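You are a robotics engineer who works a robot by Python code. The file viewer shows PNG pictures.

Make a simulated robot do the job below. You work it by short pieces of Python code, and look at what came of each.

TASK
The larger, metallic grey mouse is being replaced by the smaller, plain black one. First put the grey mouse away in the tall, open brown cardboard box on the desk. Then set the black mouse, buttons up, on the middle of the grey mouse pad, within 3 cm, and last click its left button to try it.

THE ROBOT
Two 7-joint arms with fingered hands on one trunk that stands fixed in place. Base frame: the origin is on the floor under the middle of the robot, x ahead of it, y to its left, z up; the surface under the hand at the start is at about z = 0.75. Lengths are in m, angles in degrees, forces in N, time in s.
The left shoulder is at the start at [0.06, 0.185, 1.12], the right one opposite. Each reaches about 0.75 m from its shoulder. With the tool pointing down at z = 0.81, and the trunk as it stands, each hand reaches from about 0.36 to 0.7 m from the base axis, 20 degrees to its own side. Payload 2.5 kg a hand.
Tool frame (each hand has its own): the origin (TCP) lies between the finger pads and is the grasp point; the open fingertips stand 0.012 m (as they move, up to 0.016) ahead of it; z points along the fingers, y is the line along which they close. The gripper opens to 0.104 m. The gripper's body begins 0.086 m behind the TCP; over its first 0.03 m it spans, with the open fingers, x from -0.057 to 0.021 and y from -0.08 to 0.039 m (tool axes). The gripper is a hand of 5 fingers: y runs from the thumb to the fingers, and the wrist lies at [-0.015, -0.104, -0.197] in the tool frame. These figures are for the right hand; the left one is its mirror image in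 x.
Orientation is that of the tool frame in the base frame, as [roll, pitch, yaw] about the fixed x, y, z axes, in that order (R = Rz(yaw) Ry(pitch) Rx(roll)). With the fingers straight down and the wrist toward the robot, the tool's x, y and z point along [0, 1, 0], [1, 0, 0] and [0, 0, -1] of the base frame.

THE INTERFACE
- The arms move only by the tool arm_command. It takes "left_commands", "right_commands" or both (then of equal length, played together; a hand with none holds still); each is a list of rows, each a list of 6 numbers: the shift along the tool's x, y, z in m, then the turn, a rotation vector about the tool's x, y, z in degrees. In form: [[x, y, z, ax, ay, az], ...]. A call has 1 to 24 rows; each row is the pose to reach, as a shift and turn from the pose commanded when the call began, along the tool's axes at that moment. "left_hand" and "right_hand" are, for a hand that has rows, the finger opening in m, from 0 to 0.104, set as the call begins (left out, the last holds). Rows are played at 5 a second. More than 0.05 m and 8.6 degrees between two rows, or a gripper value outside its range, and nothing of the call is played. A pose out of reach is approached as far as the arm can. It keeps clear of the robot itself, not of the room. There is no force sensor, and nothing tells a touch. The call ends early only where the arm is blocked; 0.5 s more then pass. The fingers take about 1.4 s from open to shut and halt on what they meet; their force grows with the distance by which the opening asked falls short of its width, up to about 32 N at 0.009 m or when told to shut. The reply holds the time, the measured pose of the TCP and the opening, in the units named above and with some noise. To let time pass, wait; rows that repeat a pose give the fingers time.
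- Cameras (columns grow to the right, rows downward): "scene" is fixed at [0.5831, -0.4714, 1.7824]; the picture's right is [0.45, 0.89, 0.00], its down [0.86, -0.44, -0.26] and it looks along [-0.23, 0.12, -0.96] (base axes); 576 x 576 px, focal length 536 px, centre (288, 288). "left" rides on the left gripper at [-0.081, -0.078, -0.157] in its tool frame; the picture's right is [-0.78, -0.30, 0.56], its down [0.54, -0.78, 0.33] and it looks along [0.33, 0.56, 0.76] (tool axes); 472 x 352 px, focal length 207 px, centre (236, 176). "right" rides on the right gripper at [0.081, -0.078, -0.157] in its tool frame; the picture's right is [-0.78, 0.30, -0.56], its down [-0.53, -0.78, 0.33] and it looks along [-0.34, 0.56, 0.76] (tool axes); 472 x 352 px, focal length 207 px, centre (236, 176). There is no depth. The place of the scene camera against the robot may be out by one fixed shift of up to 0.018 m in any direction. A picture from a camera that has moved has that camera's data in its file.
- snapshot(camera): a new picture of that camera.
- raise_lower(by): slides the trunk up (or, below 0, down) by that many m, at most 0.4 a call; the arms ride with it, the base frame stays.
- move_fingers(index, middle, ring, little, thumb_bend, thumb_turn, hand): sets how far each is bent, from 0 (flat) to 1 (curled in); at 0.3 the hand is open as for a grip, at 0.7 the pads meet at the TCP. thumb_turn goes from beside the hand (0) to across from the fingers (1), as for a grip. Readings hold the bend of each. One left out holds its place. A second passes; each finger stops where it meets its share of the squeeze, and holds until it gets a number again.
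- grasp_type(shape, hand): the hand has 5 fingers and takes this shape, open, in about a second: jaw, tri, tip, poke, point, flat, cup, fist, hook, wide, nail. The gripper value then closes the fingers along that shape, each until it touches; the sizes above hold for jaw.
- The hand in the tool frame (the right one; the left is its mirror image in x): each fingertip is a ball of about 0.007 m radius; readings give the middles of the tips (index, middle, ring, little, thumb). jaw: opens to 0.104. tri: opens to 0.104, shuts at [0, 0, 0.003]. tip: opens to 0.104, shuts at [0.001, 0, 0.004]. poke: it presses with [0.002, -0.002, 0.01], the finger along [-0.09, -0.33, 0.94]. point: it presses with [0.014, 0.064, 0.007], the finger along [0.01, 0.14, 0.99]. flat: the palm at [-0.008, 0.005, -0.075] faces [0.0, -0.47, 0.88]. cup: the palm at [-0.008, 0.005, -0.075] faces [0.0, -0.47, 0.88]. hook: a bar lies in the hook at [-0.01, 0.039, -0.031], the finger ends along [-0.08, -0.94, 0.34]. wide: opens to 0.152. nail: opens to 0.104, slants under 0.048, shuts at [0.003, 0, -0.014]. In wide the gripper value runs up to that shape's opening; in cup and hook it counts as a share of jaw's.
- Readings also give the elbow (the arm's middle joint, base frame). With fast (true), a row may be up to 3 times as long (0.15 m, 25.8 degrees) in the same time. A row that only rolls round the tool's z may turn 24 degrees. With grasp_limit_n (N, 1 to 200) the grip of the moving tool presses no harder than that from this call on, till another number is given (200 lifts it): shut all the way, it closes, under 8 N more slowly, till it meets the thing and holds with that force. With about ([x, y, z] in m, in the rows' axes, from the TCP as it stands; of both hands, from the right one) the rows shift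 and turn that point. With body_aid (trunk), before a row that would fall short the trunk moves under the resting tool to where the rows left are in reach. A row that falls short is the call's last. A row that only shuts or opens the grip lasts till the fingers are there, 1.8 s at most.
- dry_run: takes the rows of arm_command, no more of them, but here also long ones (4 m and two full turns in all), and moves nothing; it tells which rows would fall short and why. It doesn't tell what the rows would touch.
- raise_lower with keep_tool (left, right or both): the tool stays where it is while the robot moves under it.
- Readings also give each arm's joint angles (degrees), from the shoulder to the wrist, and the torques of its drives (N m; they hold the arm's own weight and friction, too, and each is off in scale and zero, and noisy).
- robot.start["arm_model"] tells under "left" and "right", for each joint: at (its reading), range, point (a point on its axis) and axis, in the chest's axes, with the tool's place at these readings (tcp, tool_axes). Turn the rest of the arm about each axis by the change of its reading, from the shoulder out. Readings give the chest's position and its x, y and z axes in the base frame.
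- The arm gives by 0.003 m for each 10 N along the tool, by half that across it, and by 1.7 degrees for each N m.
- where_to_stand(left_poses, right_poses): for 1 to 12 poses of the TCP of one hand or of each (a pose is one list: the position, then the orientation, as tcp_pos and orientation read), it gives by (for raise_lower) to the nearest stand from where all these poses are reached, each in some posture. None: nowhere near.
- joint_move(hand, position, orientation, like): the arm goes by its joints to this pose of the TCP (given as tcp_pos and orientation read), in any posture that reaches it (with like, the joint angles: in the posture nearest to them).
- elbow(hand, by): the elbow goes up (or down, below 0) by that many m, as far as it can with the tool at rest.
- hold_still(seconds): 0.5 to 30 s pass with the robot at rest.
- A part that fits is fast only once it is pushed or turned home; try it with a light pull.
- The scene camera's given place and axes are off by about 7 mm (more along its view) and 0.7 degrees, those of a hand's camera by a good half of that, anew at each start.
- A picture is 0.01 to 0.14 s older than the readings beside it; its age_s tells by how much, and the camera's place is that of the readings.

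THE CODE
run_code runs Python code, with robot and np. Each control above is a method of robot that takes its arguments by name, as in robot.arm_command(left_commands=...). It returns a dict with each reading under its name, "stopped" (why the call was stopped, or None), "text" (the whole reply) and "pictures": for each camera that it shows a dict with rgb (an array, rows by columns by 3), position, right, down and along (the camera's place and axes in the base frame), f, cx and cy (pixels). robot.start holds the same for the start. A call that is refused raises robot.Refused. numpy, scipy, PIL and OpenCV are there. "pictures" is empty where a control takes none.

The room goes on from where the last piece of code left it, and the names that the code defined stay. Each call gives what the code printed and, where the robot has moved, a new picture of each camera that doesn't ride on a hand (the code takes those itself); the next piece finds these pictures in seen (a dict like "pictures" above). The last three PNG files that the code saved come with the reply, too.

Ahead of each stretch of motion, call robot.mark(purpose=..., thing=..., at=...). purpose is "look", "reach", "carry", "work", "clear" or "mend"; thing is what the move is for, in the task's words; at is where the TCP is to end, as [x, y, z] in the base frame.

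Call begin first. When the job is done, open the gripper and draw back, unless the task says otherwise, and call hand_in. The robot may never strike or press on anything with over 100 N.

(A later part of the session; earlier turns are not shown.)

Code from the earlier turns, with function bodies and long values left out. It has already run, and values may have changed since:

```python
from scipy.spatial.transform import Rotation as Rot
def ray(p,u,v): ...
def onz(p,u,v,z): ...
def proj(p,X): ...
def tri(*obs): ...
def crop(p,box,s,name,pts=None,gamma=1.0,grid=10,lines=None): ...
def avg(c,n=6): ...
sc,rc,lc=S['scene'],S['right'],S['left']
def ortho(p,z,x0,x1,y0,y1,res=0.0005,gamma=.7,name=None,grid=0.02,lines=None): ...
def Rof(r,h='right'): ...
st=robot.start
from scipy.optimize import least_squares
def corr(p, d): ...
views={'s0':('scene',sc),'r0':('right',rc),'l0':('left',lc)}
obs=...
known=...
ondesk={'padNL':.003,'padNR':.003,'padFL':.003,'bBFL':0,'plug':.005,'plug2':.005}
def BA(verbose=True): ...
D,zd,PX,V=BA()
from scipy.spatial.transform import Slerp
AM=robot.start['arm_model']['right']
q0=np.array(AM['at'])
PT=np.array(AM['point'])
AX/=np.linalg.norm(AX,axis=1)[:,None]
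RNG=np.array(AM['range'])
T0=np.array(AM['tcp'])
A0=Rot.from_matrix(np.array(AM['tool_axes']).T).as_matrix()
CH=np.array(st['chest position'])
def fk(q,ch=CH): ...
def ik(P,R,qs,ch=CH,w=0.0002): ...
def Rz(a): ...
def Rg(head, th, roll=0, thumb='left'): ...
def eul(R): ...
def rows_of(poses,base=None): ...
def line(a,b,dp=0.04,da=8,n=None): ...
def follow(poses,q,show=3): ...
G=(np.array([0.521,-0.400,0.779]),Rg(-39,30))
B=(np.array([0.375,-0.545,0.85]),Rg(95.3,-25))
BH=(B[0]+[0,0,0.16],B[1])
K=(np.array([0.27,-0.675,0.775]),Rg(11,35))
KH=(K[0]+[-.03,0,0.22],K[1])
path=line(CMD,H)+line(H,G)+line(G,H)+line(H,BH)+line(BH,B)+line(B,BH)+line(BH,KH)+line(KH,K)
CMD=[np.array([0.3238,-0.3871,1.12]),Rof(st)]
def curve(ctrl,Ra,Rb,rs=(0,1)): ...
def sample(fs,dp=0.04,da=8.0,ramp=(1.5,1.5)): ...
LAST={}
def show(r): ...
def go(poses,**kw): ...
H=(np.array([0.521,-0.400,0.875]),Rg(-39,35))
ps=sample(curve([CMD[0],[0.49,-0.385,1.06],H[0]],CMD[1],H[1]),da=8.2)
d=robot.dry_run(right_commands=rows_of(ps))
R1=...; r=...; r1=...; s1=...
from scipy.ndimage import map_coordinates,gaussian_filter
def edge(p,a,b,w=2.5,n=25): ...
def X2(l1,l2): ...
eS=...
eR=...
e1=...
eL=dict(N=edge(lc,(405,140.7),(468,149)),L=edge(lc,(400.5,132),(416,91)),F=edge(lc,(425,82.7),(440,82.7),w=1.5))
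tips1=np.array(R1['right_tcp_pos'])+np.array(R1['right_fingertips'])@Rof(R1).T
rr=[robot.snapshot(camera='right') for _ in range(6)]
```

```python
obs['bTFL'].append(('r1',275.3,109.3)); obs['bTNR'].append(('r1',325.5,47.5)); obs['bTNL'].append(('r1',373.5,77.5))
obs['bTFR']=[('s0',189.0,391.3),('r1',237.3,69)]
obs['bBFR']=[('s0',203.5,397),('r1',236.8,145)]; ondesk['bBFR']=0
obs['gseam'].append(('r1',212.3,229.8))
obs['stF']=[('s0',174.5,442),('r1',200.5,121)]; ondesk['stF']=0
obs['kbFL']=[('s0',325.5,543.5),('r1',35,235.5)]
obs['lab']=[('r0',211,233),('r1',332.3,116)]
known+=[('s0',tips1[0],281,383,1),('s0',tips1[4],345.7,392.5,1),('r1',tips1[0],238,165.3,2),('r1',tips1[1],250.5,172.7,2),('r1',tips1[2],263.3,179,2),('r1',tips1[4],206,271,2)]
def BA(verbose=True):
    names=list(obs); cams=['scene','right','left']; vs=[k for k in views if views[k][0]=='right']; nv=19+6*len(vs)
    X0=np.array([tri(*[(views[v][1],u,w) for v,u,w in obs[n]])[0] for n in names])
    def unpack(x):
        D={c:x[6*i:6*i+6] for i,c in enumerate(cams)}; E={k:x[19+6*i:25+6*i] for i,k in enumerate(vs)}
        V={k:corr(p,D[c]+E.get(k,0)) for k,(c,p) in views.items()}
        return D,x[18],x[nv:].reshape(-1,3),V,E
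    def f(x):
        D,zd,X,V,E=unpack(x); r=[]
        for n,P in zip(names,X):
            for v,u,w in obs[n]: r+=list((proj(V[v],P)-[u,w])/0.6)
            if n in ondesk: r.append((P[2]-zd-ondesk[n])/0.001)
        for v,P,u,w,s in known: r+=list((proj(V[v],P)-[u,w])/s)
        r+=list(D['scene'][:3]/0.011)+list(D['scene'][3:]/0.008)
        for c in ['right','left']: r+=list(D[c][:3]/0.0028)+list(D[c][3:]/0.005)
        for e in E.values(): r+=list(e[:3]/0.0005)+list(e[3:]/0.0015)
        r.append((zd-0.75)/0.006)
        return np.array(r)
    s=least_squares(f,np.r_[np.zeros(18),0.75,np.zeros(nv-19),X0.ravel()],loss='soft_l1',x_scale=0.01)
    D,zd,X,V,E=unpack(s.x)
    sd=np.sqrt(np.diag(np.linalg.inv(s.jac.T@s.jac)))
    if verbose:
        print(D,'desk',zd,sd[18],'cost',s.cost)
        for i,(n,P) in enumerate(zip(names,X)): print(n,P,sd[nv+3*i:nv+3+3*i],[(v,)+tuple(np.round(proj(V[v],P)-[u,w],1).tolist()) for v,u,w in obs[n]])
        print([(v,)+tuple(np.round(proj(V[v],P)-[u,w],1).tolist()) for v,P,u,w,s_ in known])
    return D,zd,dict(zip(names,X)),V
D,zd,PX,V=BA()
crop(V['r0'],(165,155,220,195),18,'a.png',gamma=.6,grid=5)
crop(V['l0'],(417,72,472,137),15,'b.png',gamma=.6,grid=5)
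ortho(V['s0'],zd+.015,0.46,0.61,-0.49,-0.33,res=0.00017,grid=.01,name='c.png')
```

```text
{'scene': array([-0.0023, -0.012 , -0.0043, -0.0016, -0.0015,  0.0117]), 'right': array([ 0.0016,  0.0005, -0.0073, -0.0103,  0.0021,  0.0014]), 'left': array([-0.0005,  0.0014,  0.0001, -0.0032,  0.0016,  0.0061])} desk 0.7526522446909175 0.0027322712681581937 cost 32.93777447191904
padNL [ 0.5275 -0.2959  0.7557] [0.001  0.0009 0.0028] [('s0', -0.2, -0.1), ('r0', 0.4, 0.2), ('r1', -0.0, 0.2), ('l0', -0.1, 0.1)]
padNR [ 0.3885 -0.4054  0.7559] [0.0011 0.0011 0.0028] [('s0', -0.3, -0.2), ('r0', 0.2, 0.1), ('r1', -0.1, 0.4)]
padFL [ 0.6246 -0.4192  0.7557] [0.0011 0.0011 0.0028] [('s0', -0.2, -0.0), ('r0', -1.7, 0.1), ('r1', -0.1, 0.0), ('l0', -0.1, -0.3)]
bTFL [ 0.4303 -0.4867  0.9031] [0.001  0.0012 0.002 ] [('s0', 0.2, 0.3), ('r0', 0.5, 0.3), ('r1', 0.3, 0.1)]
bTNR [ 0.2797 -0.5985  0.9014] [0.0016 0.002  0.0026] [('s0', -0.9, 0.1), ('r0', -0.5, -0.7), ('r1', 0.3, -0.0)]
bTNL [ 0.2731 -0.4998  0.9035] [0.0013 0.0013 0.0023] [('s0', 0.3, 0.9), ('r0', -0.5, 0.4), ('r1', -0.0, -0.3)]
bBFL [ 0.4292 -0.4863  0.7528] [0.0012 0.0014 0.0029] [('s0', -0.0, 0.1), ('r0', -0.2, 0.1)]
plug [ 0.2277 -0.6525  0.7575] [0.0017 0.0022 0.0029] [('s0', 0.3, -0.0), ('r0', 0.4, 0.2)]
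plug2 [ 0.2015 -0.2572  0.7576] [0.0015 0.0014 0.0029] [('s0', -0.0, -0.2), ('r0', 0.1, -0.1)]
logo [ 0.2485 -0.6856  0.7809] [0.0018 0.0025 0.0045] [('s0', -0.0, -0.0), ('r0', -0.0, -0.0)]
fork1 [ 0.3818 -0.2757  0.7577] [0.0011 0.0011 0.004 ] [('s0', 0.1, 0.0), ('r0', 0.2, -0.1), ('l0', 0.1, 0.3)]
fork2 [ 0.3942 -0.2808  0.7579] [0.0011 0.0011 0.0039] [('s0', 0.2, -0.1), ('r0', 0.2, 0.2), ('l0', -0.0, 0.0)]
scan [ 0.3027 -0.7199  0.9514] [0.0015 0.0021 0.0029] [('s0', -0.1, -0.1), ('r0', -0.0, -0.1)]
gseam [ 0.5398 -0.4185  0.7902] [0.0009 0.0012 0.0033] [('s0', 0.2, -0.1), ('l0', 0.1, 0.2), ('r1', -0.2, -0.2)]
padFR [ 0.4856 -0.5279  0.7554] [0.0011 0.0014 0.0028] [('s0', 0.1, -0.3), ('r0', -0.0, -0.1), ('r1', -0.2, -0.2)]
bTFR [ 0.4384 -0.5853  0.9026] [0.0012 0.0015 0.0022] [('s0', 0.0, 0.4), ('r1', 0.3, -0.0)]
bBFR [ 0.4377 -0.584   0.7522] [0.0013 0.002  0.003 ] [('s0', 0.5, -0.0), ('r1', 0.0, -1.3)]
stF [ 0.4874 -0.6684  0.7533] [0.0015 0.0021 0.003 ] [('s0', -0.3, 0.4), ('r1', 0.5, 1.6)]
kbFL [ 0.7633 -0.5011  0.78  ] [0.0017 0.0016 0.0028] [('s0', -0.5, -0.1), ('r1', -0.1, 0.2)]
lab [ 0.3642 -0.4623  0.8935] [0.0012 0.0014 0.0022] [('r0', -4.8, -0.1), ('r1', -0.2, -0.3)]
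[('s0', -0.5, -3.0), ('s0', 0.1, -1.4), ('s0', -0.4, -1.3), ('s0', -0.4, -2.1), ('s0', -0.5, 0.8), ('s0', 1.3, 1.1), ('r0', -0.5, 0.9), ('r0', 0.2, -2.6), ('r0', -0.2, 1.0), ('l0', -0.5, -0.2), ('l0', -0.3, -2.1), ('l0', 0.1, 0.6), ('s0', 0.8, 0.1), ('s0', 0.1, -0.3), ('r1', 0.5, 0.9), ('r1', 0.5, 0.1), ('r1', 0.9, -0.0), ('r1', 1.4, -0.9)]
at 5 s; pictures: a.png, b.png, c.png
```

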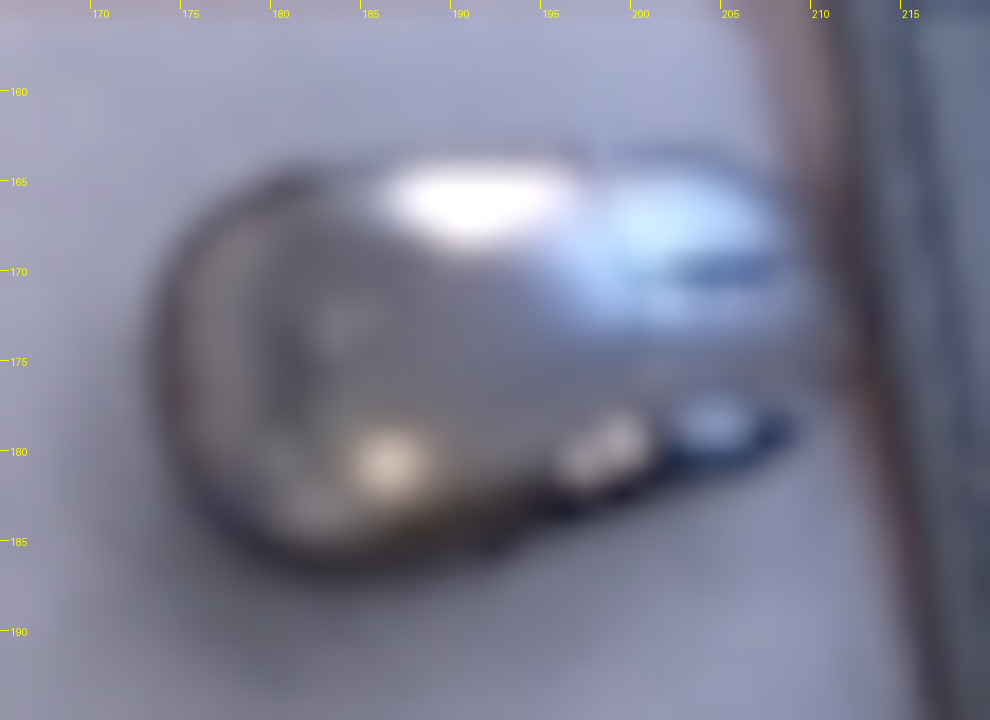

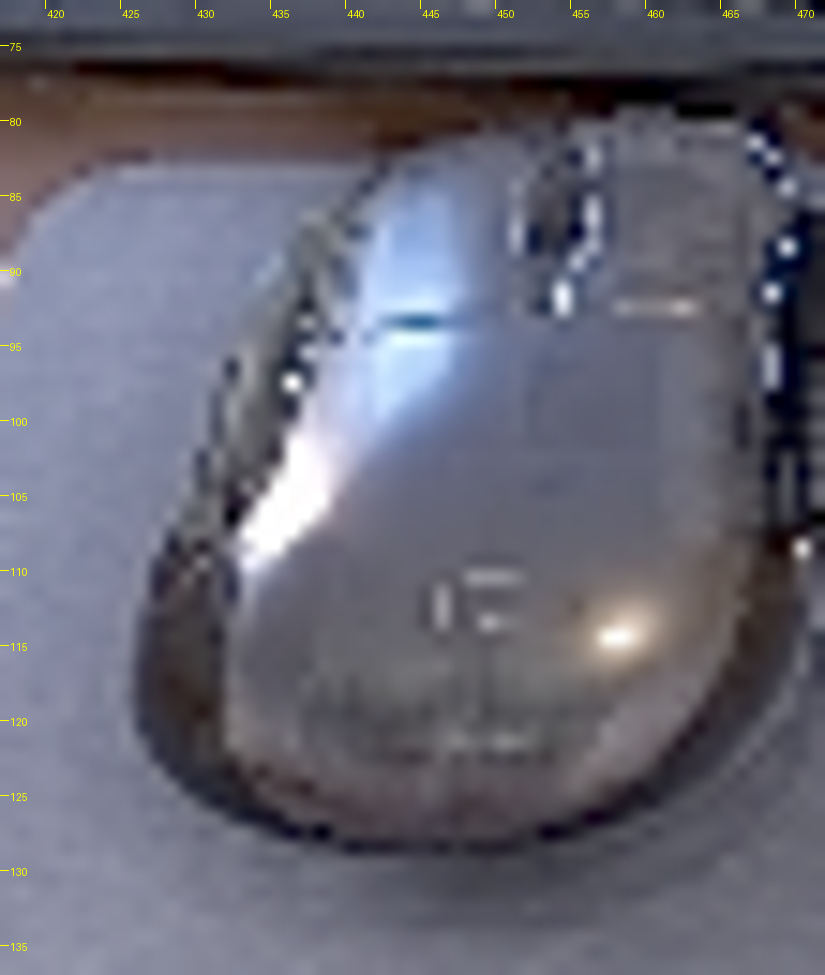

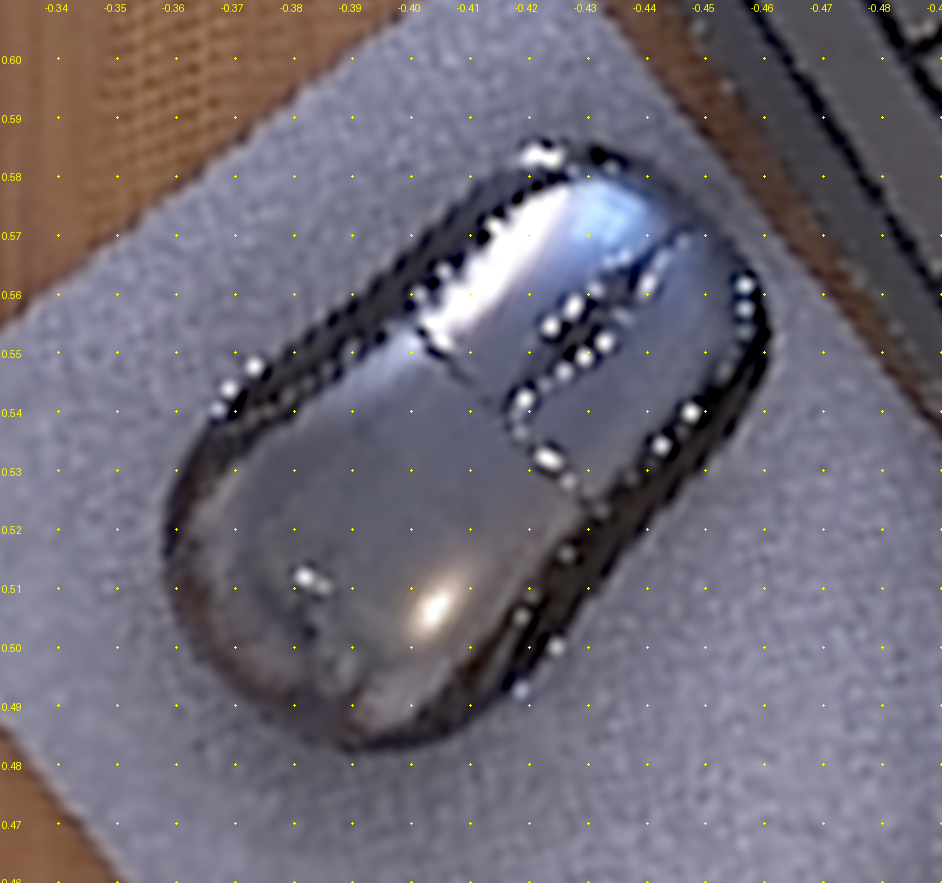

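```python
obs.pop('lab',None)
D,zd,PX,V=BA(False); print(D,zd,{k:PX[k] for k in ['bTFL','bTFR','bTNL','bTNR','gseam','padNL','padFR']})
def cp(o,s,pts): return np.array(pts)/s+o
sil={'s0':cp((265,330),9,[(400,343),(330,363),(270,445),(250,510),(228,630),(207,760),(225,830),(290,872),(400,900),(450,888),(490,820),(545,680),(590,570),(594,510),(565,420),(490,360)]),
'r0':cp((165,155),18,[(145,350),(165,250),(230,185),(310,160),(480,153),(690,148),(770,175),(815,260),(795,445),(680,490),(520,548),(340,585),(240,555),(170,460)]),
'l0':cp((417,72),15,[(135,690),(160,780),(260,835),(420,857),(560,833),(720,750),(805,610),(150,550),(200,440),(250,330),(310,220),(400,150),(520,120)]),
'r1':cp((150,145),7,[(215,650),(225,590),(260,520),(295,470),(380,460),(480,505),(620,527),(240,715),(280,752),(390,795)])}
sp=lambda x,e:np.sign(x)*np.abs(x)**e
def mouse_local(m,na=72,nb=15):
    L,W,Hh,tap,e1,e2,h0,sl=m
    a,b=np.meshgrid(np.linspace(0,2*np.pi,na,endpoint=False),np.linspace(-np.pi/2,np.pi/2,nb))
    rr=sp(np.cos(b),np.where(b>0,e2,0.3)); s=rr*sp(np.cos(a),e1); w=rr*sp(np.sin(a),e1)*(1-tap*s)
    z=np.where(b>0,h0+(Hh*(1-sl*s)-h0)*sp(np.sin(b),e2),h0+h0*sp(np.sin(b),0.8))
    return np.stack([s*L/2,w*W/2,z],-1).reshape(-1,3)
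from scipy.spatial import ConvexHull
def fitmouse(sil,x0,z0,pts=[]):
    x0=np.array(x0)
    def f(x):
        M=mouse_local(x[3:])@Rz(x[2]).T+[x[0],x[1],z0]; r=[]
        for v,q in sil.items():
            E=ConvexHull(proj(V[v],M)).equations; r+=list((q@E[:,:2].T+E[:,2]).max(1)/0.4)
        E=ConvexHull(M).equations
        for P in pts: r.append((E[:,:3]@P+E[:,3]).max()/0.001)
        return np.r_[r,(x[3:]-x0[3:])/[.01,.01,.008,.1,.2,.25,.005,.15]]
    s=least_squares(f,x0,x_scale=[.01,.01,5,.01,.01,.01,.1,.1,.1,.01,.1],loss='soft_l1',diff_step=1e-4); print(s.cost); return s.x
zp=zd+.003
gm=fitmouse(sil,[.533,-.41,-39.5,.114,.068,.037,.1,.8,.9,.01,.1],zp,[PX['gseam']]); print(gm)
GM=mouse_local(gm[3:],180,61)
for s in [-.045,-.035,-.025,-.015,-.005,.01,.03,.045]:
    q=GM[abs(GM[:,0]-s)<.002]; print(s,'top %.3f'%q[:,2].max(),[round(float(q[q[:,2]>h][:,1].max()*2),3) if (q[:,2]>h).any() else 0 for h in [.008,.012,.016,.02,.024,.028]])
```

```text
{'scene': array([-0.0025, -0.0124, -0.004 , -0.0019, -0.0013,  0.012 ]), 'right': array([ 0.0019,  0.0008, -0.0072, -0.0099,  0.0018,  0.0022]), 'left': array([-0.0004,  0.0013,  0.0002, -0.0032,  0.0015,  0.0061])} 0.752720553621204 {'bTFL': array([ 0.4302, -0.4866,  0.9029]), 'bTFR': array([ 0.4382, -0.5852,  0.9025]), 'bTNL': array([ 0.273 , -0.4996,  0.9033]), 'bTNR': array([ 0.2796, -0.5983,  0.9012]), 'gseam': array([ 0.5398, -0.4184,  0.7902]), 'padNL': array([ 0.5276, -0.2959,  0.7558]), 'padFR': array([ 0.4855, -0.5278,  0.7555])}
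code10:9: RuntimeWarning: divide by zero encountered in power
  sp=lambda x,e:np.sign(x)*np.abs(x)**e
code10:9: RuntimeWarning: invalid value encountered in multiply
  sp=lambda x,e:np.sign(x)*np.abs(x)**e
Traceback (most recent call last):
  File "code10", line 28, in <module>
    gm=fitmouse(sil,[.533,-.41,-39.5,.114,.068,.037,.1,.8,.9,.01,.1],zp,[PX['gseam']]); print(gm)
  File "code10", line 26, in fitmouse
    s=least_squares(f,x0,x_scale=[.01,.01,5,.01,.01,.01,.1,.1,.1,.01,.1],loss='soft_l1',diff_step=1e-4); print(s.cost); return s.x
  File "code10", line 22, in f
    E=ConvexHull(proj(V[v],M)).equations; r+=list((q@E[:,:2].T+E[:,2]).max(1)/0.4)
      ~~~~~~~~~~^^^^^^^^^^^^^^
ValueError: Points cannot contain NaN
at 5 s; pictures: none, as the robot has not moved
```

```python
def fitmouse(sil,x0,z0,pts=[]):
    x0=np.array(x0)
    def f(x):
        M=mouse_local(x[3:])@Rz(x[2]).T+[x[0],x[1],z0]; r=[]
        for v,q in sil.items():
            E=ConvexHull(proj(V[v],M)).equations; r+=list((q@E[:,:2].T+E[:,2]).max(1)/0.4)
        E=ConvexHull(M).equations
        for P in pts: r.append((E[:,:3]@P+E[:,3]).max()/0.001)
        return np.r_[r,(x[3:]-x0[3:])/[.01,.01,.008,.1,.2,.25,.005,.15]]
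    b=np.array([.02,.02,15,.02,.02,.015,.2,.4,.5,.008,.4])
    s=least_squares(f,x0,x_scale=b,bounds=(x0-b,x0+b),loss='soft_l1',diff_step=1e-4); print(s.cost); return s.x
gm=fitmouse(sil,[.533,-.41,-39.5,.114,.068,.037,.1,.8,.9,.01,.1],zp,[PX['gseam']]); print(gm)
GM=mouse_local(gm[3:],180,61)
for s in [-.045,-.035,-.025,-.015,-.005,.01,.03,.045]:
    q=GM[abs(GM[:,0]-s)<.002]; print(s,'top %.3f'%q[:,2].max(),[round(float(q[q[:,2]>h][:,1].max()*2),3) if (q[:,2]>h).any() else 0 for h in [.008,.012,.016,.02,.024,.028]])
s0=V['s0']
cn=np.array([PX[k] for k in ['bTFL','bTFR','bTNR','bTNL']]); BC=cn.mean(0); u=(cn[0]+cn[1]-cn[2]-cn[3])/2; v=(cn[0]+cn[3]-cn[1]-cn[2])/2
bh=np.degrees(np.arctan2(u[1],u[0])); print(BC,np.linalg.norm(u),np.linalg.norm(v),bh)
def inbox(P): return (np.asarray(P)-[BC[0],BC[1],zd])@Rz(bh)
for n,(a,b,z) in dict(aa1a=(193.5,356.5,.01),aa1b=(216,342,.01),aa2=(211,358.7,.01),aa3a=(205.5,375.5,.01),aa3b=(227.5,361,.01),v9a=(182.3,325,.05),v9b=(195.7,319.7,.05),v9c=(186,332.5,.05),v9d=(198.5,327,.05),v9e=(190.5,337,.003),v9f=(202,332,.003),inNR=(165.5,327.7,.003),inN=(205,303.3,.003)).items(): print(n,inbox(onz(s0,a,b,zd+z)))
```

```text
46.023079921475386
[  0.5335  -0.4091 -45.2288   0.1128   0.0668   0.035    0.0792   0.6054   0.7778   0.0119   0.0232]
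-0.045 top 0.030 [0.06, 0.06, 0.059, 0.058, 0.051, 0.035]
-0.035 top 0.033 [0.066, 0.066, 0.065, 0.064, 0.059, 0.051]
-0.025 top 0.034 [0.068, 0.068, 0.067, 0.066, 0.062, 0.055]
-0.015 top 0.035 [0.068, 0.068, 0.067, 0.066, 0.062, 0.056]
-0.005 top 0.035 [0.063, 0.063, 0.063, 0.063, 0.062, 0.055]
0.01 top 0.035 [0.066, 0.066, 0.065, 0.063, 0.06, 0.052]
0.03 top 0.033 [0.062, 0.062, 0.061, 0.059, 0.056, 0.047]
0.045 top 0.029 [0.053, 0.053, 0.052, 0.049, 0.045, 0.026]
[ 0.3552 -0.5424  0.9025] 0.15839782545675737 0.098922175867697 4.704784996277888
aa1a [ 0.0032 -0.026   0.01  ]
aa1b [0.002  0.0247 0.01  ]
aa2 [0.0248 0.0003 0.01  ]
aa3a [ 0.0469 -0.0246  0.01  ]
aa3b [0.0455 0.0248 0.01  ]
v9a [-0.051  -0.0114  0.05  ]
v9b [-0.0463  0.0149  0.05  ]
v9c [-0.0348 -0.0125  0.05  ]
v9d [-0.0314  0.0124  0.05  ]
v9e [-0.0346 -0.0127  0.003 ]
v9f [-0.0312  0.0112  0.003 ]
inNR [-0.0769 -0.0451  0.003 ]
inN [-0.0781  0.0451  0.003 ]
at 5 s; pictures: none, as the robot has not moved
```

```python
def intool(p,P,R):
    q=dict(p); q['position']=R.T@(p['position']-P)
    for k in ['right','down','along']: q[k]=R.T@p[k]
    return q
t0=intool(V['s0'],np.array(st['right_tcp_pos']),Rof(st)); t1=intool(V['s0'],np.array(R1['right_tcp_pos']),Rof(R1)); tc=intool(V['r1'],np.array(R1['right_tcp_pos']),Rof(R1))
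print('idx knuckle',tri((t0,275.5,226),(t1,301,354)))
print('idx pip',tri((t0,282.5,252),(t1,290.5,373)),tri((t1,290.5,373),(tc,251,156)))
print('mid pip',tri((t0,274,271),(t1,279,359.5)))
print('mid knuckle',tri((t0,261,239),(t1,298,343)))
print('thumb base',tri((t1,339,355),(tc,293,210)),'thumb mid',tri((t1,344,374),(tc,243,250)),'dip',tri((t1,346,387),(tc,213,263)))
for n,(a,b,z) in dict(ringK=(243.5,243,-.075),litK=(225,243,-.08),ringP=(255,271,-.04),litP=(237.5,264,-.055),litEdge=(213,230,-.09)).items(): print(n,onz(t0,a,b,z))
```

```text
idx knuckle (array([ 0.0116,  0.0304, -0.0788]), [array([-0.6, -0.6]), array([-0.6,  0.2])])
idx pip (array([ 0.0109,  0.0444, -0.0273]), [array([-2., -2.]), array([-2.2,  0.5])]) (array([ 0.0145,  0.0407, -0.0331]), [array([-0. ,  0.2]), array([ 0.4, -0. ])])
mid pip (array([-0.01  ,  0.0655, -0.0322]), [array([-0.7, -0.7]), array([-0.7,  0.2])])
mid knuckle (array([-0.0107,  0.0379, -0.0792]), [array([-0.1, -0.1]), array([-0.1,  0.1])])
thumb base (array([ 0.0125, -0.0287, -0.0942]), [array([-0.1,  0.2]), array([0.7, 0.1])]) thumb mid (array([ 0.0055, -0.044 , -0.0473]), [array([-0.1, -0.4]), array([-1. ,  0.2])]) dip (array([ 0.0078, -0.0528, -0.0186]), [array([0.1, 0.2]), array([ 0.4, -0.2])])
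ringK [-0.0307  0.0316 -0.075 ]
litK [-0.0503  0.0234 -0.08  ]
ringP [-0.0312  0.0581 -0.04  ]
litP [-0.0472  0.045  -0.055 ]
litEdge [-0.0562  0.0064 -0.09  ]
at 5 s; pictures: none, as the robot has not moved
```

```python
from scipy.optimize import minimize
def hand(w):
    t=w/2+.0075; k=(t-.045)*.55
    ch=[[(.012,.030,-.079,.011),(.011,.036+k,-.031,.0085),(.006,t,.005,.007)],
        [(-.011,.038,-.079,.011),(-.010,.058+k,-.031,.0095),(-.010,t+.010,-.008,.008),(-.010,t,.004,.007)],
        [(-.031,.032,-.076,.010),(-.030,.053+k,-.036,.009),(-.028,t+.007,-.012,.008),(-.027,t,0,.007)],
        [(-.049,.023,-.08,.009),(-.047,.042+k,-.05,.008),(-.043,t,-.016,.007)],
        [(.008,-.029,-.094,.015),(.004,-.04-k,-.047,.012),(0,-t,.003,.008)],
        [(.012,.03,-.079,.011),(.008,-.06,-.125,.016)],[(-.049,.023,-.08,.009),(-.042,-.06,-.125,.016)],[(-.015,-.065,-.145,.04),(-.015,-.104,-.197,.04)],[(.081,-.078,-.157,.027),(.03,-.078,-.16,.012)]]
    return np.concatenate([np.linspace(a,b,8) for c in ch for a,b in zip(c,c[1:])])
def boxsd(P):
    # distance to the four walls, box frame
    dxy=np.abs(P[:,:2])-[.0777,.048]; d2=np.where((dxy<0).all(1),-dxy.max(1),np.linalg.norm(np.maximum(dxy,0),axis=1))-.0015
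    dz=np.maximum(P[:,2]-.150,0); return np.where(dz>0,np.hypot(np.maximum(d2,0),dz),d2)
Ms=mouse_local(gm[3:],36,11)
def inner(P): return (np.array([.0762,.0465])-np.abs(P[:,:2])).min(1)
def evalp(x,Mt,det=False):
    R=Rz(90+x[2])@Rot.from_euler('y',x[3],degrees=True).as_matrix()@Rot.from_euler('x',180+x[4],degrees=True).as_matrix()
    M=Mt@R.T; P=np.array([x[0]/1000,x[1]/1000,.0165-M[:,2].min()]); M=M+P
    Hd=hand(.078); Hp=Hd[:,:3]@R.T+P
    hc=np.where(Hp[:,2]<.15,inner(Hp),boxsd(Hp))-Hd[:,3]
    mc=inner(M).min(); nine=np.linalg.norm(np.maximum(np.abs(M-[-.041,0,.026])-[.0095,.014,.025],0),axis=1).min()
    if det: return R,P,hc.min(),Hd[hc.argmin()],mc,nine,M
    return min(hc.min(),mc+.001,nine-.006)
for th,sg,hg in [(30,-.015,.022),(35,-.015,.024),(35,-.020,.024),(42,-.018,.021)]:
    Rt=Rg(0,th); Mt=(Ms-[sg,0,hg])@Rt
    best=None
    for x0 in [[15,0,0,20,0],[15,0,15,25,0],[15,0,10,30,5]]:
        s=minimize(lambda x:-1000*evalp(x,Mt)+.001*x[4]**2,x0,method='Nelder-Mead',options=dict(initial_simplex=np.array(x0)+np.r_[np.zeros((1,5)),np.eye(5)*5],maxiter=1500))
        if best is None or s.fun<best.fun: best=s
    R,P,hc,hw,mc,nine,M=evalp(best.x,Mt,True); hd=R@Rt.T@[1,0,0]
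    print(th,sg,best.x,'P',P,'hand',hc,hw,'mouse',mc,'9V',nine,'head',hd,'phi',np.degrees(np.arcsin(-hd[2])))
```

```text
30 -0.015 [ 10.6171  -3.3152   1.5868  17.0161 -11.3926] P [ 0.0106 -0.0033  0.079 ] hand 0.003532823327025798 [ 0.012  0.03  -0.079  0.011] mouse 0.0025328225319787706 9V 0.013214941997477 head [ 0.0798  0.6871 -0.7221] phi 46.23016452357311
35 -0.015 [ 7.9038 -1.8465  3.6301 15.3095 -9.7271] P [ 0.0079 -0.0018  0.082 ] hand 0.005218892659387771 [ 0.0119  0.031  -0.0721  0.0106] mouse 0.00421891495487834 9V 0.011454590640740274 head [ 0.0561  0.6457 -0.7616] phi 49.601186786728775
35 -0.02 [  5.9745  -4.1759   4.5787  17.7455 -14.9698] P [ 0.006  -0.0042  0.0872] hand 0.006102256947308349 [-0.043   0.0465 -0.016   0.007 ] mouse 0.00510225644839727 9V 0.012102261516537928 head [ 0.0989  0.6212 -0.7774] phi 51.02449967635732
42 -0.018 [  9.1956  -3.794   18.7928  15.9221 -13.6544] P [ 0.0092 -0.0038  0.0865] hand 0.005942286452553671 [ 0.0117  0.0319 -0.0653  0.0103] mouse 0.004942280817181878 9V 0.011942534497765752 head [-0.0232  0.5586 -0.8291] phi 56.01059448532541
at 5 s; pictures: none, as the robot has not moved
```

```python
mh=-44.5; MC=np.array([gm[0],gm[1],zp])
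for roll in [-7,7]:
    R=Rg(0,35,roll); print(roll,'y axis',R[:,1])
roll=-7 if Rg(0,35,-7)[2,1]>0 else 7
Rt=Rg(0,35,roll); off=np.array([-.018,0,.0205])
for w in [.094,.066]:
    t=w/2+.0075; print(w,np.array([[.006,t,.005],[-.0105,t,.004],[-.027,t,0],[-.043,t,-.016],[0,-t,.003]])@Rt.T+off)
Mt=(Ms-off)@Rt
for x in [[12,-3,4,17,-12],[11,-3,0,17,-10],[12,-3,8,19,-12]]:
    R,P,hc,hw,mc,nine,M=evalp(np.array(x,float),Mt,True); hd=R@Rt.T@[1,0,0]
    print(x,'P',P,'hand',hc,hw,'mouse',mc,'9V',nine,'head',hd,'up',R@Rt.T@[0,0,1],'phi',np.degrees(np.arcsin(-hd[2])))
G=(MC+Rz(mh)@off,Rz(mh)@Rt); print(G[0],eul(G[1]))
ps=sample(curve([CMD[0],G[0]+[0,0,.04],G[0]],CMD[1],G[1],rs=(0,.6)),dp=.025,ramp=(1,2.5))
print(len(ps)); d=robot.dry_run(right_commands=rows_of(ps)); print(d['text'])
q=follow(ps,np.array(R1['right_joint angles']),2)
```

```text
-7 y axis [-0.0699 -0.9925  0.0998]
7 y axis [ 0.0699 -0.9925 -0.0998]
0.094 [[-0.014  -0.0547  0.0253]
 [-0.0281 -0.0546  0.0167]
 [-0.0439 -0.0541  0.0105]
 [-0.0661 -0.0521  0.0143]
 [-0.0125  0.0537  0.0126]]
0.066 [[-0.0131 -0.0408  0.0239]
 [-0.0272 -0.0407  0.0153]
 [-0.0429 -0.0402  0.0091]
 [-0.0652 -0.0382  0.0129]
 [-0.0135  0.0398  0.014 ]]
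[12, -3, 4, 17, -12] P [ 0.012  -0.003   0.0829] hand 0.0024606128014659293 [-0.01    0.0565 -0.008   0.008 ] mouse 0.003340521702132039 9V 0.012904578910934753 head [ 0.0069  0.6183 -0.7859] up [-0.1261  0.7802  0.6127] phi 51.80617089570452
[11, -3, 0, 17, -10] P [ 0.011  -0.003   0.0827] hand 0.0023465705770282013 [-0.043   0.0465 -0.016   0.007 ] mouse 0.004051725307154301 9V 0.01184464004678836 head [ 0.03    0.6159 -0.7873] up [-0.0429  0.7877  0.6146] phi 51.9300967377679
[12, -3, 8, 19, -12] P [ 0.012 -0.003  0.084] hand 0.0011835546064162816 [ 0.0119  0.031  -0.0721  0.0106] mouse 0.004478919432479994 9V 0.011803309441140816 head [-0.0324  0.5897 -0.807 ] up [-0.1832  0.7902  0.5848] phi 53.79931739069903
[ 0.5207 -0.3965  0.7762] [173.  -35.  -44.5]
6
every row is in reach
right fingertips at the last pose, as now bent (base frame): [[0.487, -0.436, 0.782], [0.476, -0.426, 0.773], [0.465, -0.415, 0.767], [0.45, -0.398, 0.771], [0.563, -0.36, 0.769]]
1 [ 0.5208 -0.3982  0.8398] [  64.   35.  -72.   62.   26. -111.  165.] 0.0 elbow [ 0.2728 -0.3221  1.0249]
3 [ 0.5207 -0.3967  0.7974] [  63.   25.  -73.   44.   24. -105.  167.] 0.0 elbow [ 0.2875 -0.2811  1.0094]
5 [ 0.5207 -0.3965  0.7762] [  61.   22.  -74.   38.   24. -101.  167.] 0.0 elbow [ 0.2891 -0.2675  1.002 ]
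at 5 s; pictures: scene
```

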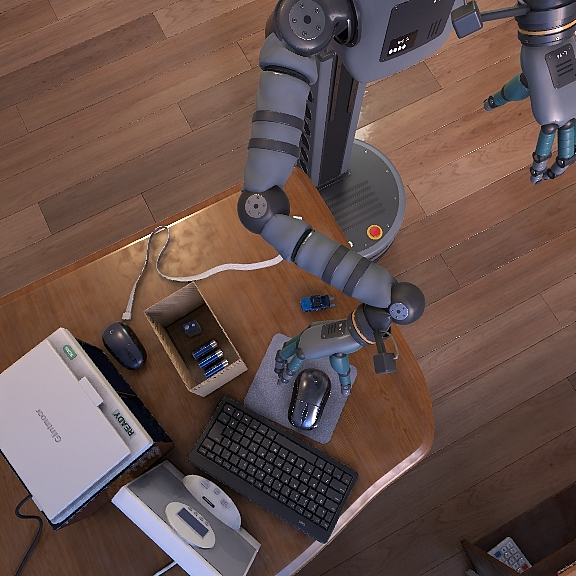

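```python
robot.mark(purpose='reach',thing='grey mouse',at=G[0].tolist())
r=go(ps); R2=r
r2=avg('right'); s2=avg('scene')
tips2=np.array(r['right_tcp_pos'])+np.array(r['right_fingertips'])@Rof(r).T
print((tips2-MC)@Rz(mh))
GW=mouse_local(gm[3:],36,7)@Rz(mh).T+MC
crop(corr(r2,D['right']),(100,130,340,352),5,'a.png',gamma=.7,grid=20,pts=list(tips2)+list(GW[36*3:36*4]))
crop(corr(s2,D['scene']),(255,320,375,450),8,'b.png',gamma=.7,pts=list(tips2)+list(GW[36*3:36*4]))
```

```text
stopped None
clock 6.4
right_tcp_pos [0.5214, -0.3963, 0.7769]
right_orientation [173.0, -34.9, -44.3]
right_grip_width 0.0951
right_bend [0.33, 0.34, 0.34, 0.34, 0.35, 0.98]
right_fingertips [[0.0063, 0.0529, 0.0053], [-0.0103, 0.0545, 0.0039], [-0.0265, 0.0547, -0.0007], [-0.0431, 0.0548, -0.0172], [0.0002, -0.0555, 0.0029]]
right_joint angles [57.8, 22.5, -64.2, 41.6, 14.9, -103.7, 165.0]
right_joint torques [9.86, 1.31, 1.98, 1.13, -0.88, -0.41, -0.05]
chest position [0.0041, -0.0019, 1.1216]
cmd [ 0.5207 -0.3965  0.7762] [173.  -35.  -44.5] err [0.0007 0.0002 0.0007] [0.07   0.0714 0.2   ]
[[-0.013  -0.0525  0.0258]
 [-0.0275 -0.0539  0.0176]
 [-0.0434 -0.0536  0.0121]
 [-0.0664 -0.0518  0.016 ]
 [-0.0121  0.0554  0.0134]]
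at 6 s; pictures: scene, a.png, b.png
```

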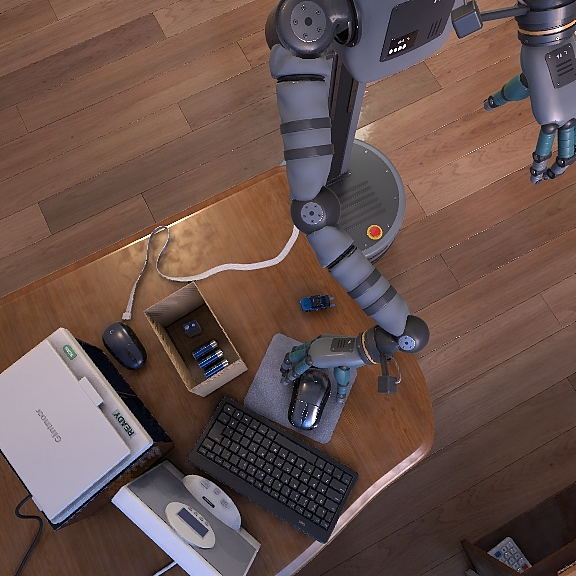

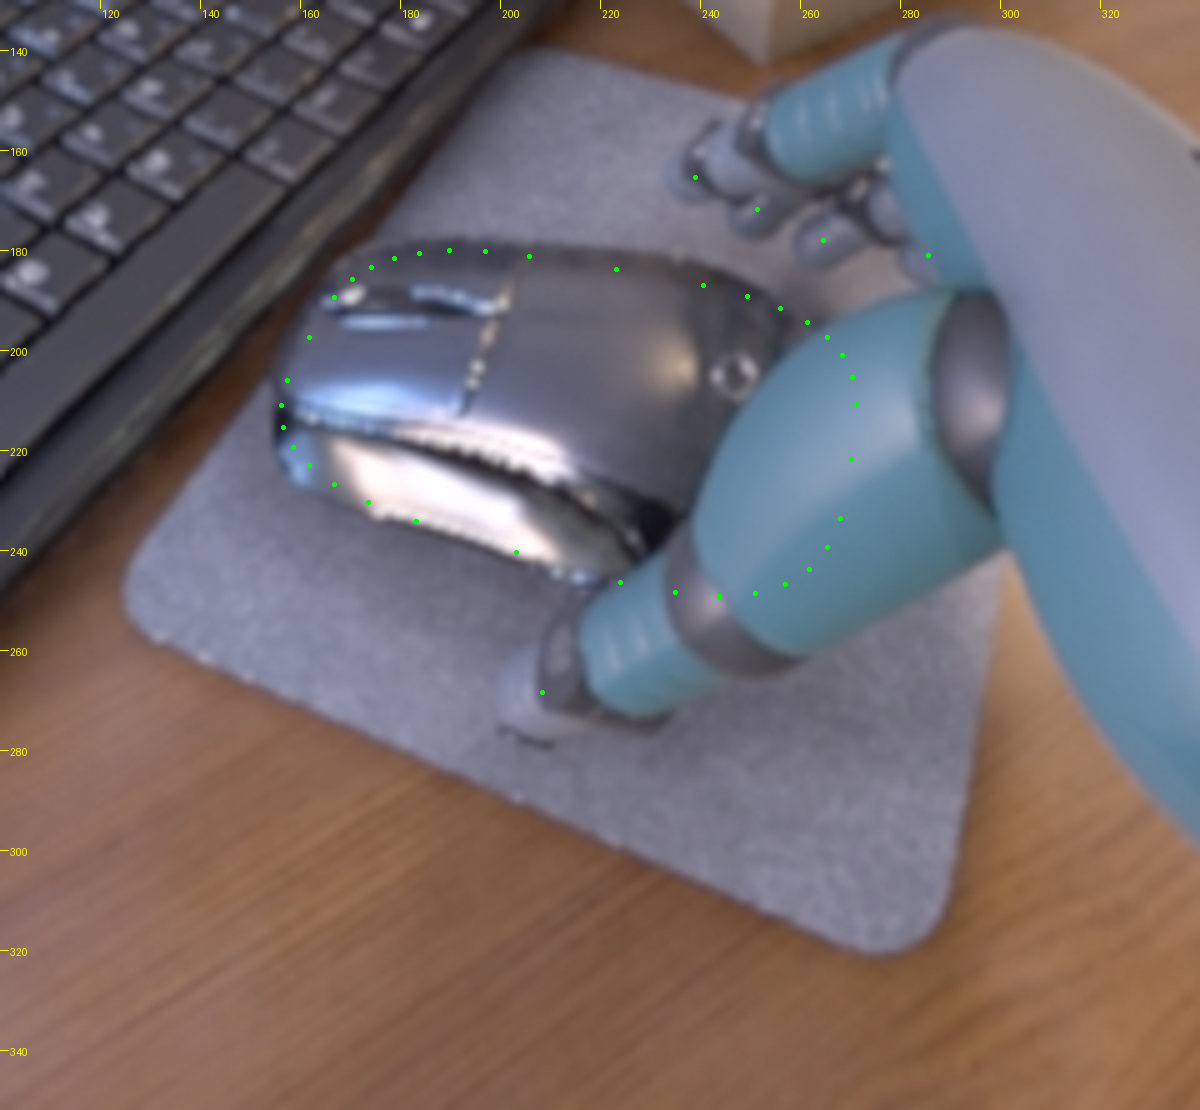

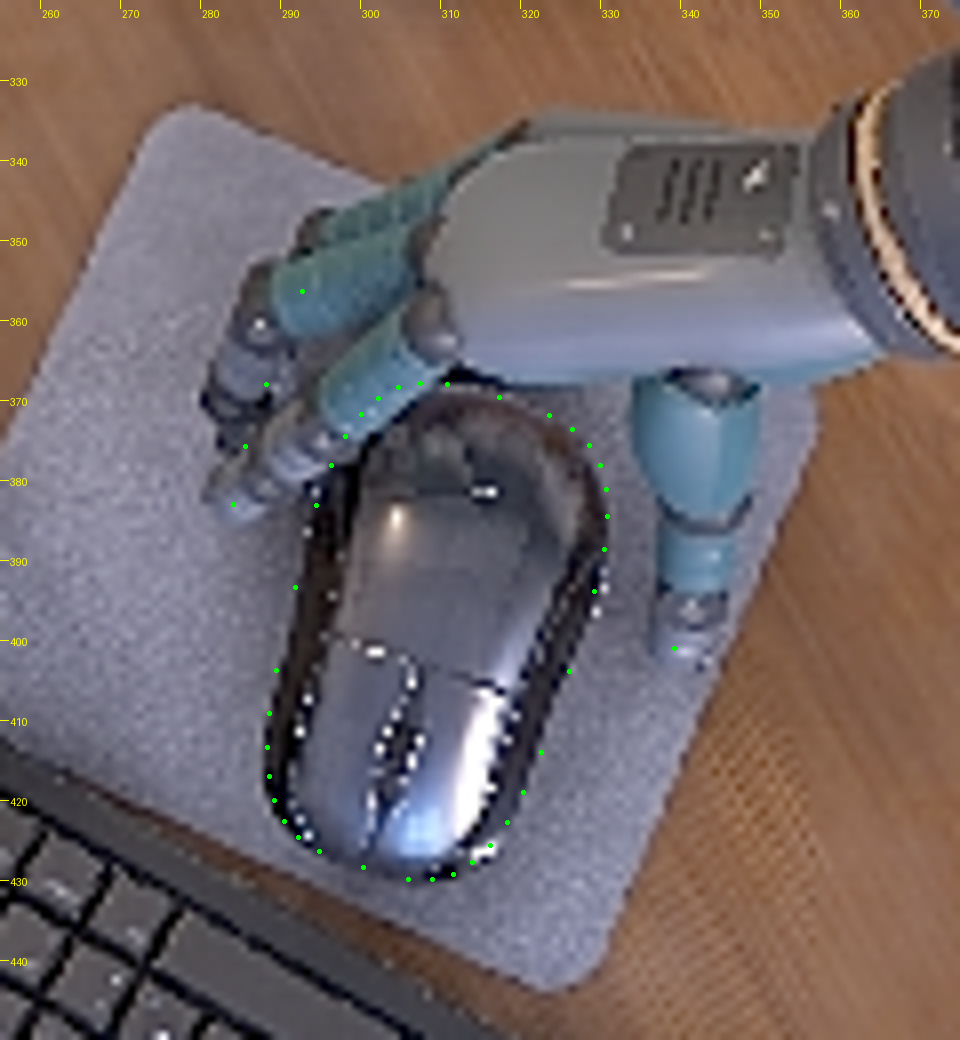

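```python
views['r2']=('right',r2)
e2=dict(N=edge(r2,(290,308),(300,248)),L=edge(r2,(135,258.5),(265,318.5)),F=edge(r2,(130,237),(198,148),w=1.5),R=edge(r2,(217,140.5),(246,148.5)))
for c in ['NL','NR','FL','FR']:
    if c!='NR': obs['pad'+c].append(('r2',)+X2(e2[c[0]],e2[c[1]]))
obs['bBFL'].append(('r2',252.7,143.2)); obs['gseam'].append(('r2',199.5,191.5))
known+=[('s0',tips2[0],283.7,382.7,1),('s0',tips2[4],340,400.5,1)]
D,zd,PX,V=BA(False); print(D,zd,{k:PX[k] for k in ['bTFL','bTFR','bTNL','bTNR','gseam','padNL','padFR','padFL']})
print([(n,np.round(proj(V['r2'],PX[n])-o[1:],1)) for n in obs for o in obs[n] if o[0]=='r2'])
```

```text
{'scene': array([-0.0022, -0.0139, -0.0044, -0.0039, -0.0017,  0.0128]), 'right': array([ 0.0028,  0.0006, -0.0064, -0.0116,  0.0002,  0.0038]), 'left': array([-0.0005,  0.0013,  0.0002, -0.0029,  0.0015,  0.006 ])} 0.7508581032846282 {'bTFL': array([ 0.4301, -0.487 ,  0.902 ]), 'bTFR': array([ 0.438 , -0.5858,  0.9014]), 'bTNL': array([ 0.2729, -0.4999,  0.9018]), 'bTNR': array([ 0.2792, -0.5988,  0.8996]), 'gseam': array([ 0.5403, -0.4189,  0.7906]), 'padNL': array([ 0.5284, -0.2964,  0.7538]), 'padFR': array([ 0.4858, -0.5286,  0.7534]), 'padFL': array([ 0.6252, -0.4199,  0.7539])}
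[('padNL', array([ 0.4, -0.1])), ('padFL', array([-0. , -0.1])), ('bBFL', array([0.1, 0.2])), ('gseam', array([0.2, 0.2])), ('padFR', array([-0. , -0.3]))]
at 6 s; pictures: none, as the robot has not moved
```

```python
zp=zd+.003; MC[2]=zp
G=(G[0]+[0,0,-.003],G[1])
robot.mark(purpose='reach',thing='grey mouse',at=G[0].tolist())
r=go([G]*4,right_hand=0.056,grasp_limit_n=20); R3=r
r3=avg('right',3); s3=avg('scene',3)
tips3=np.array(r['right_tcp_pos'])+np.array(r['right_fingertips'])@Rof(r).T
print((tips3-MC)@Rz(mh))
GW=mouse_local(gm[3:],36,7)@Rz(mh).T+MC
crop(corr(r3,D['right']),(100,130,340,352),5,'a.png',gamma=.7,grid=20,pts=list(tips3)+list(GW[36*3:36*4]))
crop(corr(s3,D['scene']),(255,320,375,450),8,'b.png',gamma=.7,pts=list(tips3)+list(GW[36*3:36*4]))
```

```text
stopped None
clock 7.6
right_tcp_pos [0.5203, -0.3961, 0.7735]
right_orientation [173.2, -34.9, -44.7]
right_grip_width 0.0616
right_bend [0.48, 0.44, 0.48, 0.5, 0.47, 0.99]
right_fingertips [[0.006, 0.0348, 0.0046], [-0.0104, 0.0408, 0.004], [-0.0283, 0.0359, 0.0003], [-0.0418, 0.036, -0.0124], [0.0001, -0.0379, 0.0031]]
right_joint angles [58.0, 21.6, -64.2, 39.6, 14.9, -103.0, 165.0]
right_joint torques [9.92, 1.54, 1.76, 1.2, -0.9, -0.48, -0.06]
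chest position [0.0042, -0.0019, 1.1215]
cmd [ 0.5207 -0.3965  0.7732] [173.  -35.  -44.5] err [-0.0004  0.0004  0.0003] [ 0.1869 -0.0439 -0.0854]
[[-0.0135 -0.0351  0.0227]
 [-0.0277 -0.0409  0.0144]
 [-0.0442 -0.0356  0.0067]
 [-0.0624 -0.0341  0.0093]
 [-0.014   0.0373  0.0135]]
at 8 s; pictures: scene, a.png, b.png
```

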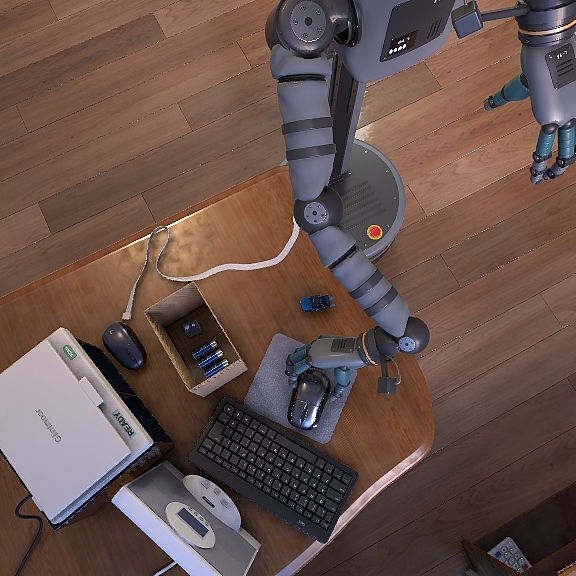

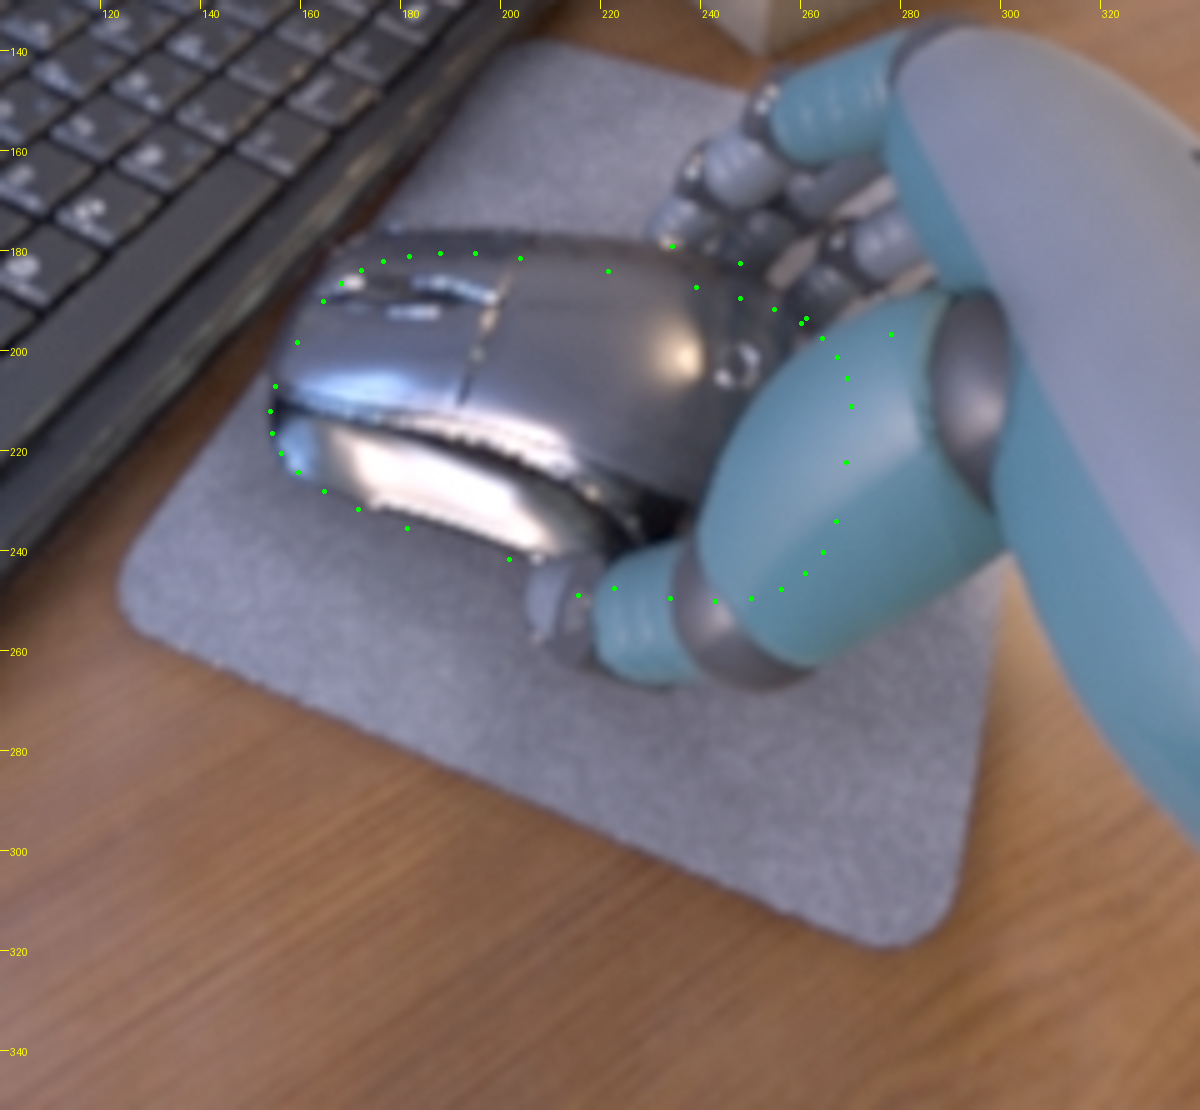

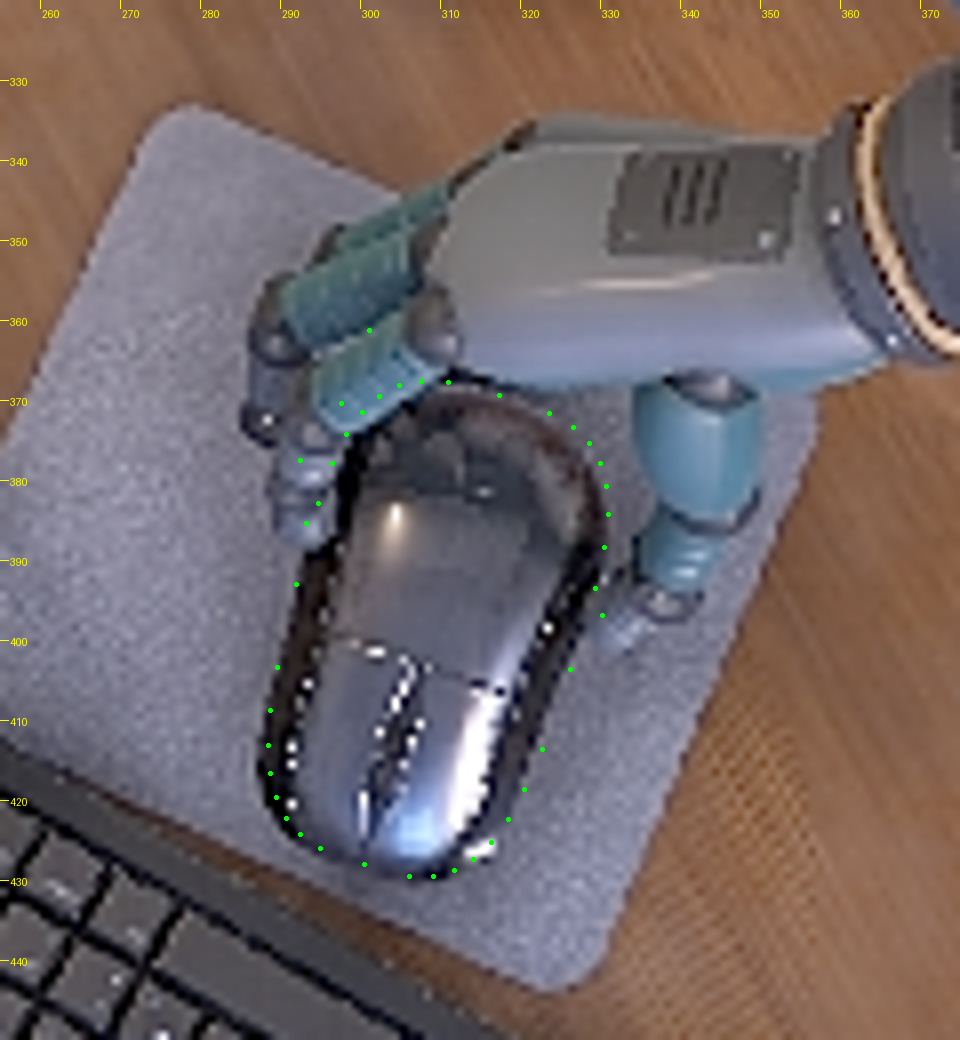

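```python
robot.mark(purpose='carry',thing='grey mouse',at=[0.367,-0.545,0.835])
U=(G[0]+[0,0,.06],G[1])
ps=[G,G]+[(G[0]+[0,0,z],G[1]) for z in [.005,.018,.038,.06]]
r=go(ps,right_hand=0.047); R4=r
r4=avg('right',3); s4=avg('scene',3)
Mloc=(mouse_local(gm[3:],36,7)@Rz(mh-.5).T+MC+[-.0008,-.0008,0]-np.array(R3['right_tcp_pos']))@Rof(R3)
def drawm(r,rp,sp_,box):
    P,R=np.array(r['right_tcp_pos']),Rof(r); W=Mloc@R.T+P; tips=P+np.array(r['right_fingertips'])@R.T
    crop(corr(rp,D['right']),(100,130,340,352),5,'a.png',gamma=.7,grid=20,pts=list(tips)+list(W[108:144]))
    crop(corr(sp_,D['scene']),box,8,'b.png',gamma=.7,pts=list(tips)+list(W[108:144]))
drawm(r,r4,s4,(255,320,375,450))
```

```text
stopped None
clock 9.4
right_tcp_pos [0.5204, -0.3967, 0.8349]
right_orientation [173.2, -34.9, -44.7]
right_grip_width 0.0557
right_bend [0.5, 0.45, 0.49, 0.52, 0.5, 1.0]
right_fingertips [[0.0057, 0.0335, 0.0038], [-0.0104, 0.0401, 0.0046], [-0.0278, 0.0356, 0.0005], [-0.042, 0.0334, -0.0126], [0.0001, -0.0379, 0.0031]]
right_joint angles [62.5, 28.9, -65.3, 54.6, 18.7, -114.2, 162.9]
right_joint torques [10.71, 1.2, 2.68, 1.27, -1.03, -0.51, -0.01]
chest position [0.0039, -0.001, 1.1197]
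cmd [ 0.5207 -0.3965  0.8332] [173.  -35.  -44.5] err [-0.0003 -0.0002  0.0017] [ 0.1869 -0.0439 -0.0854]
at 9 s; pictures: scene, a.png, b.png
```

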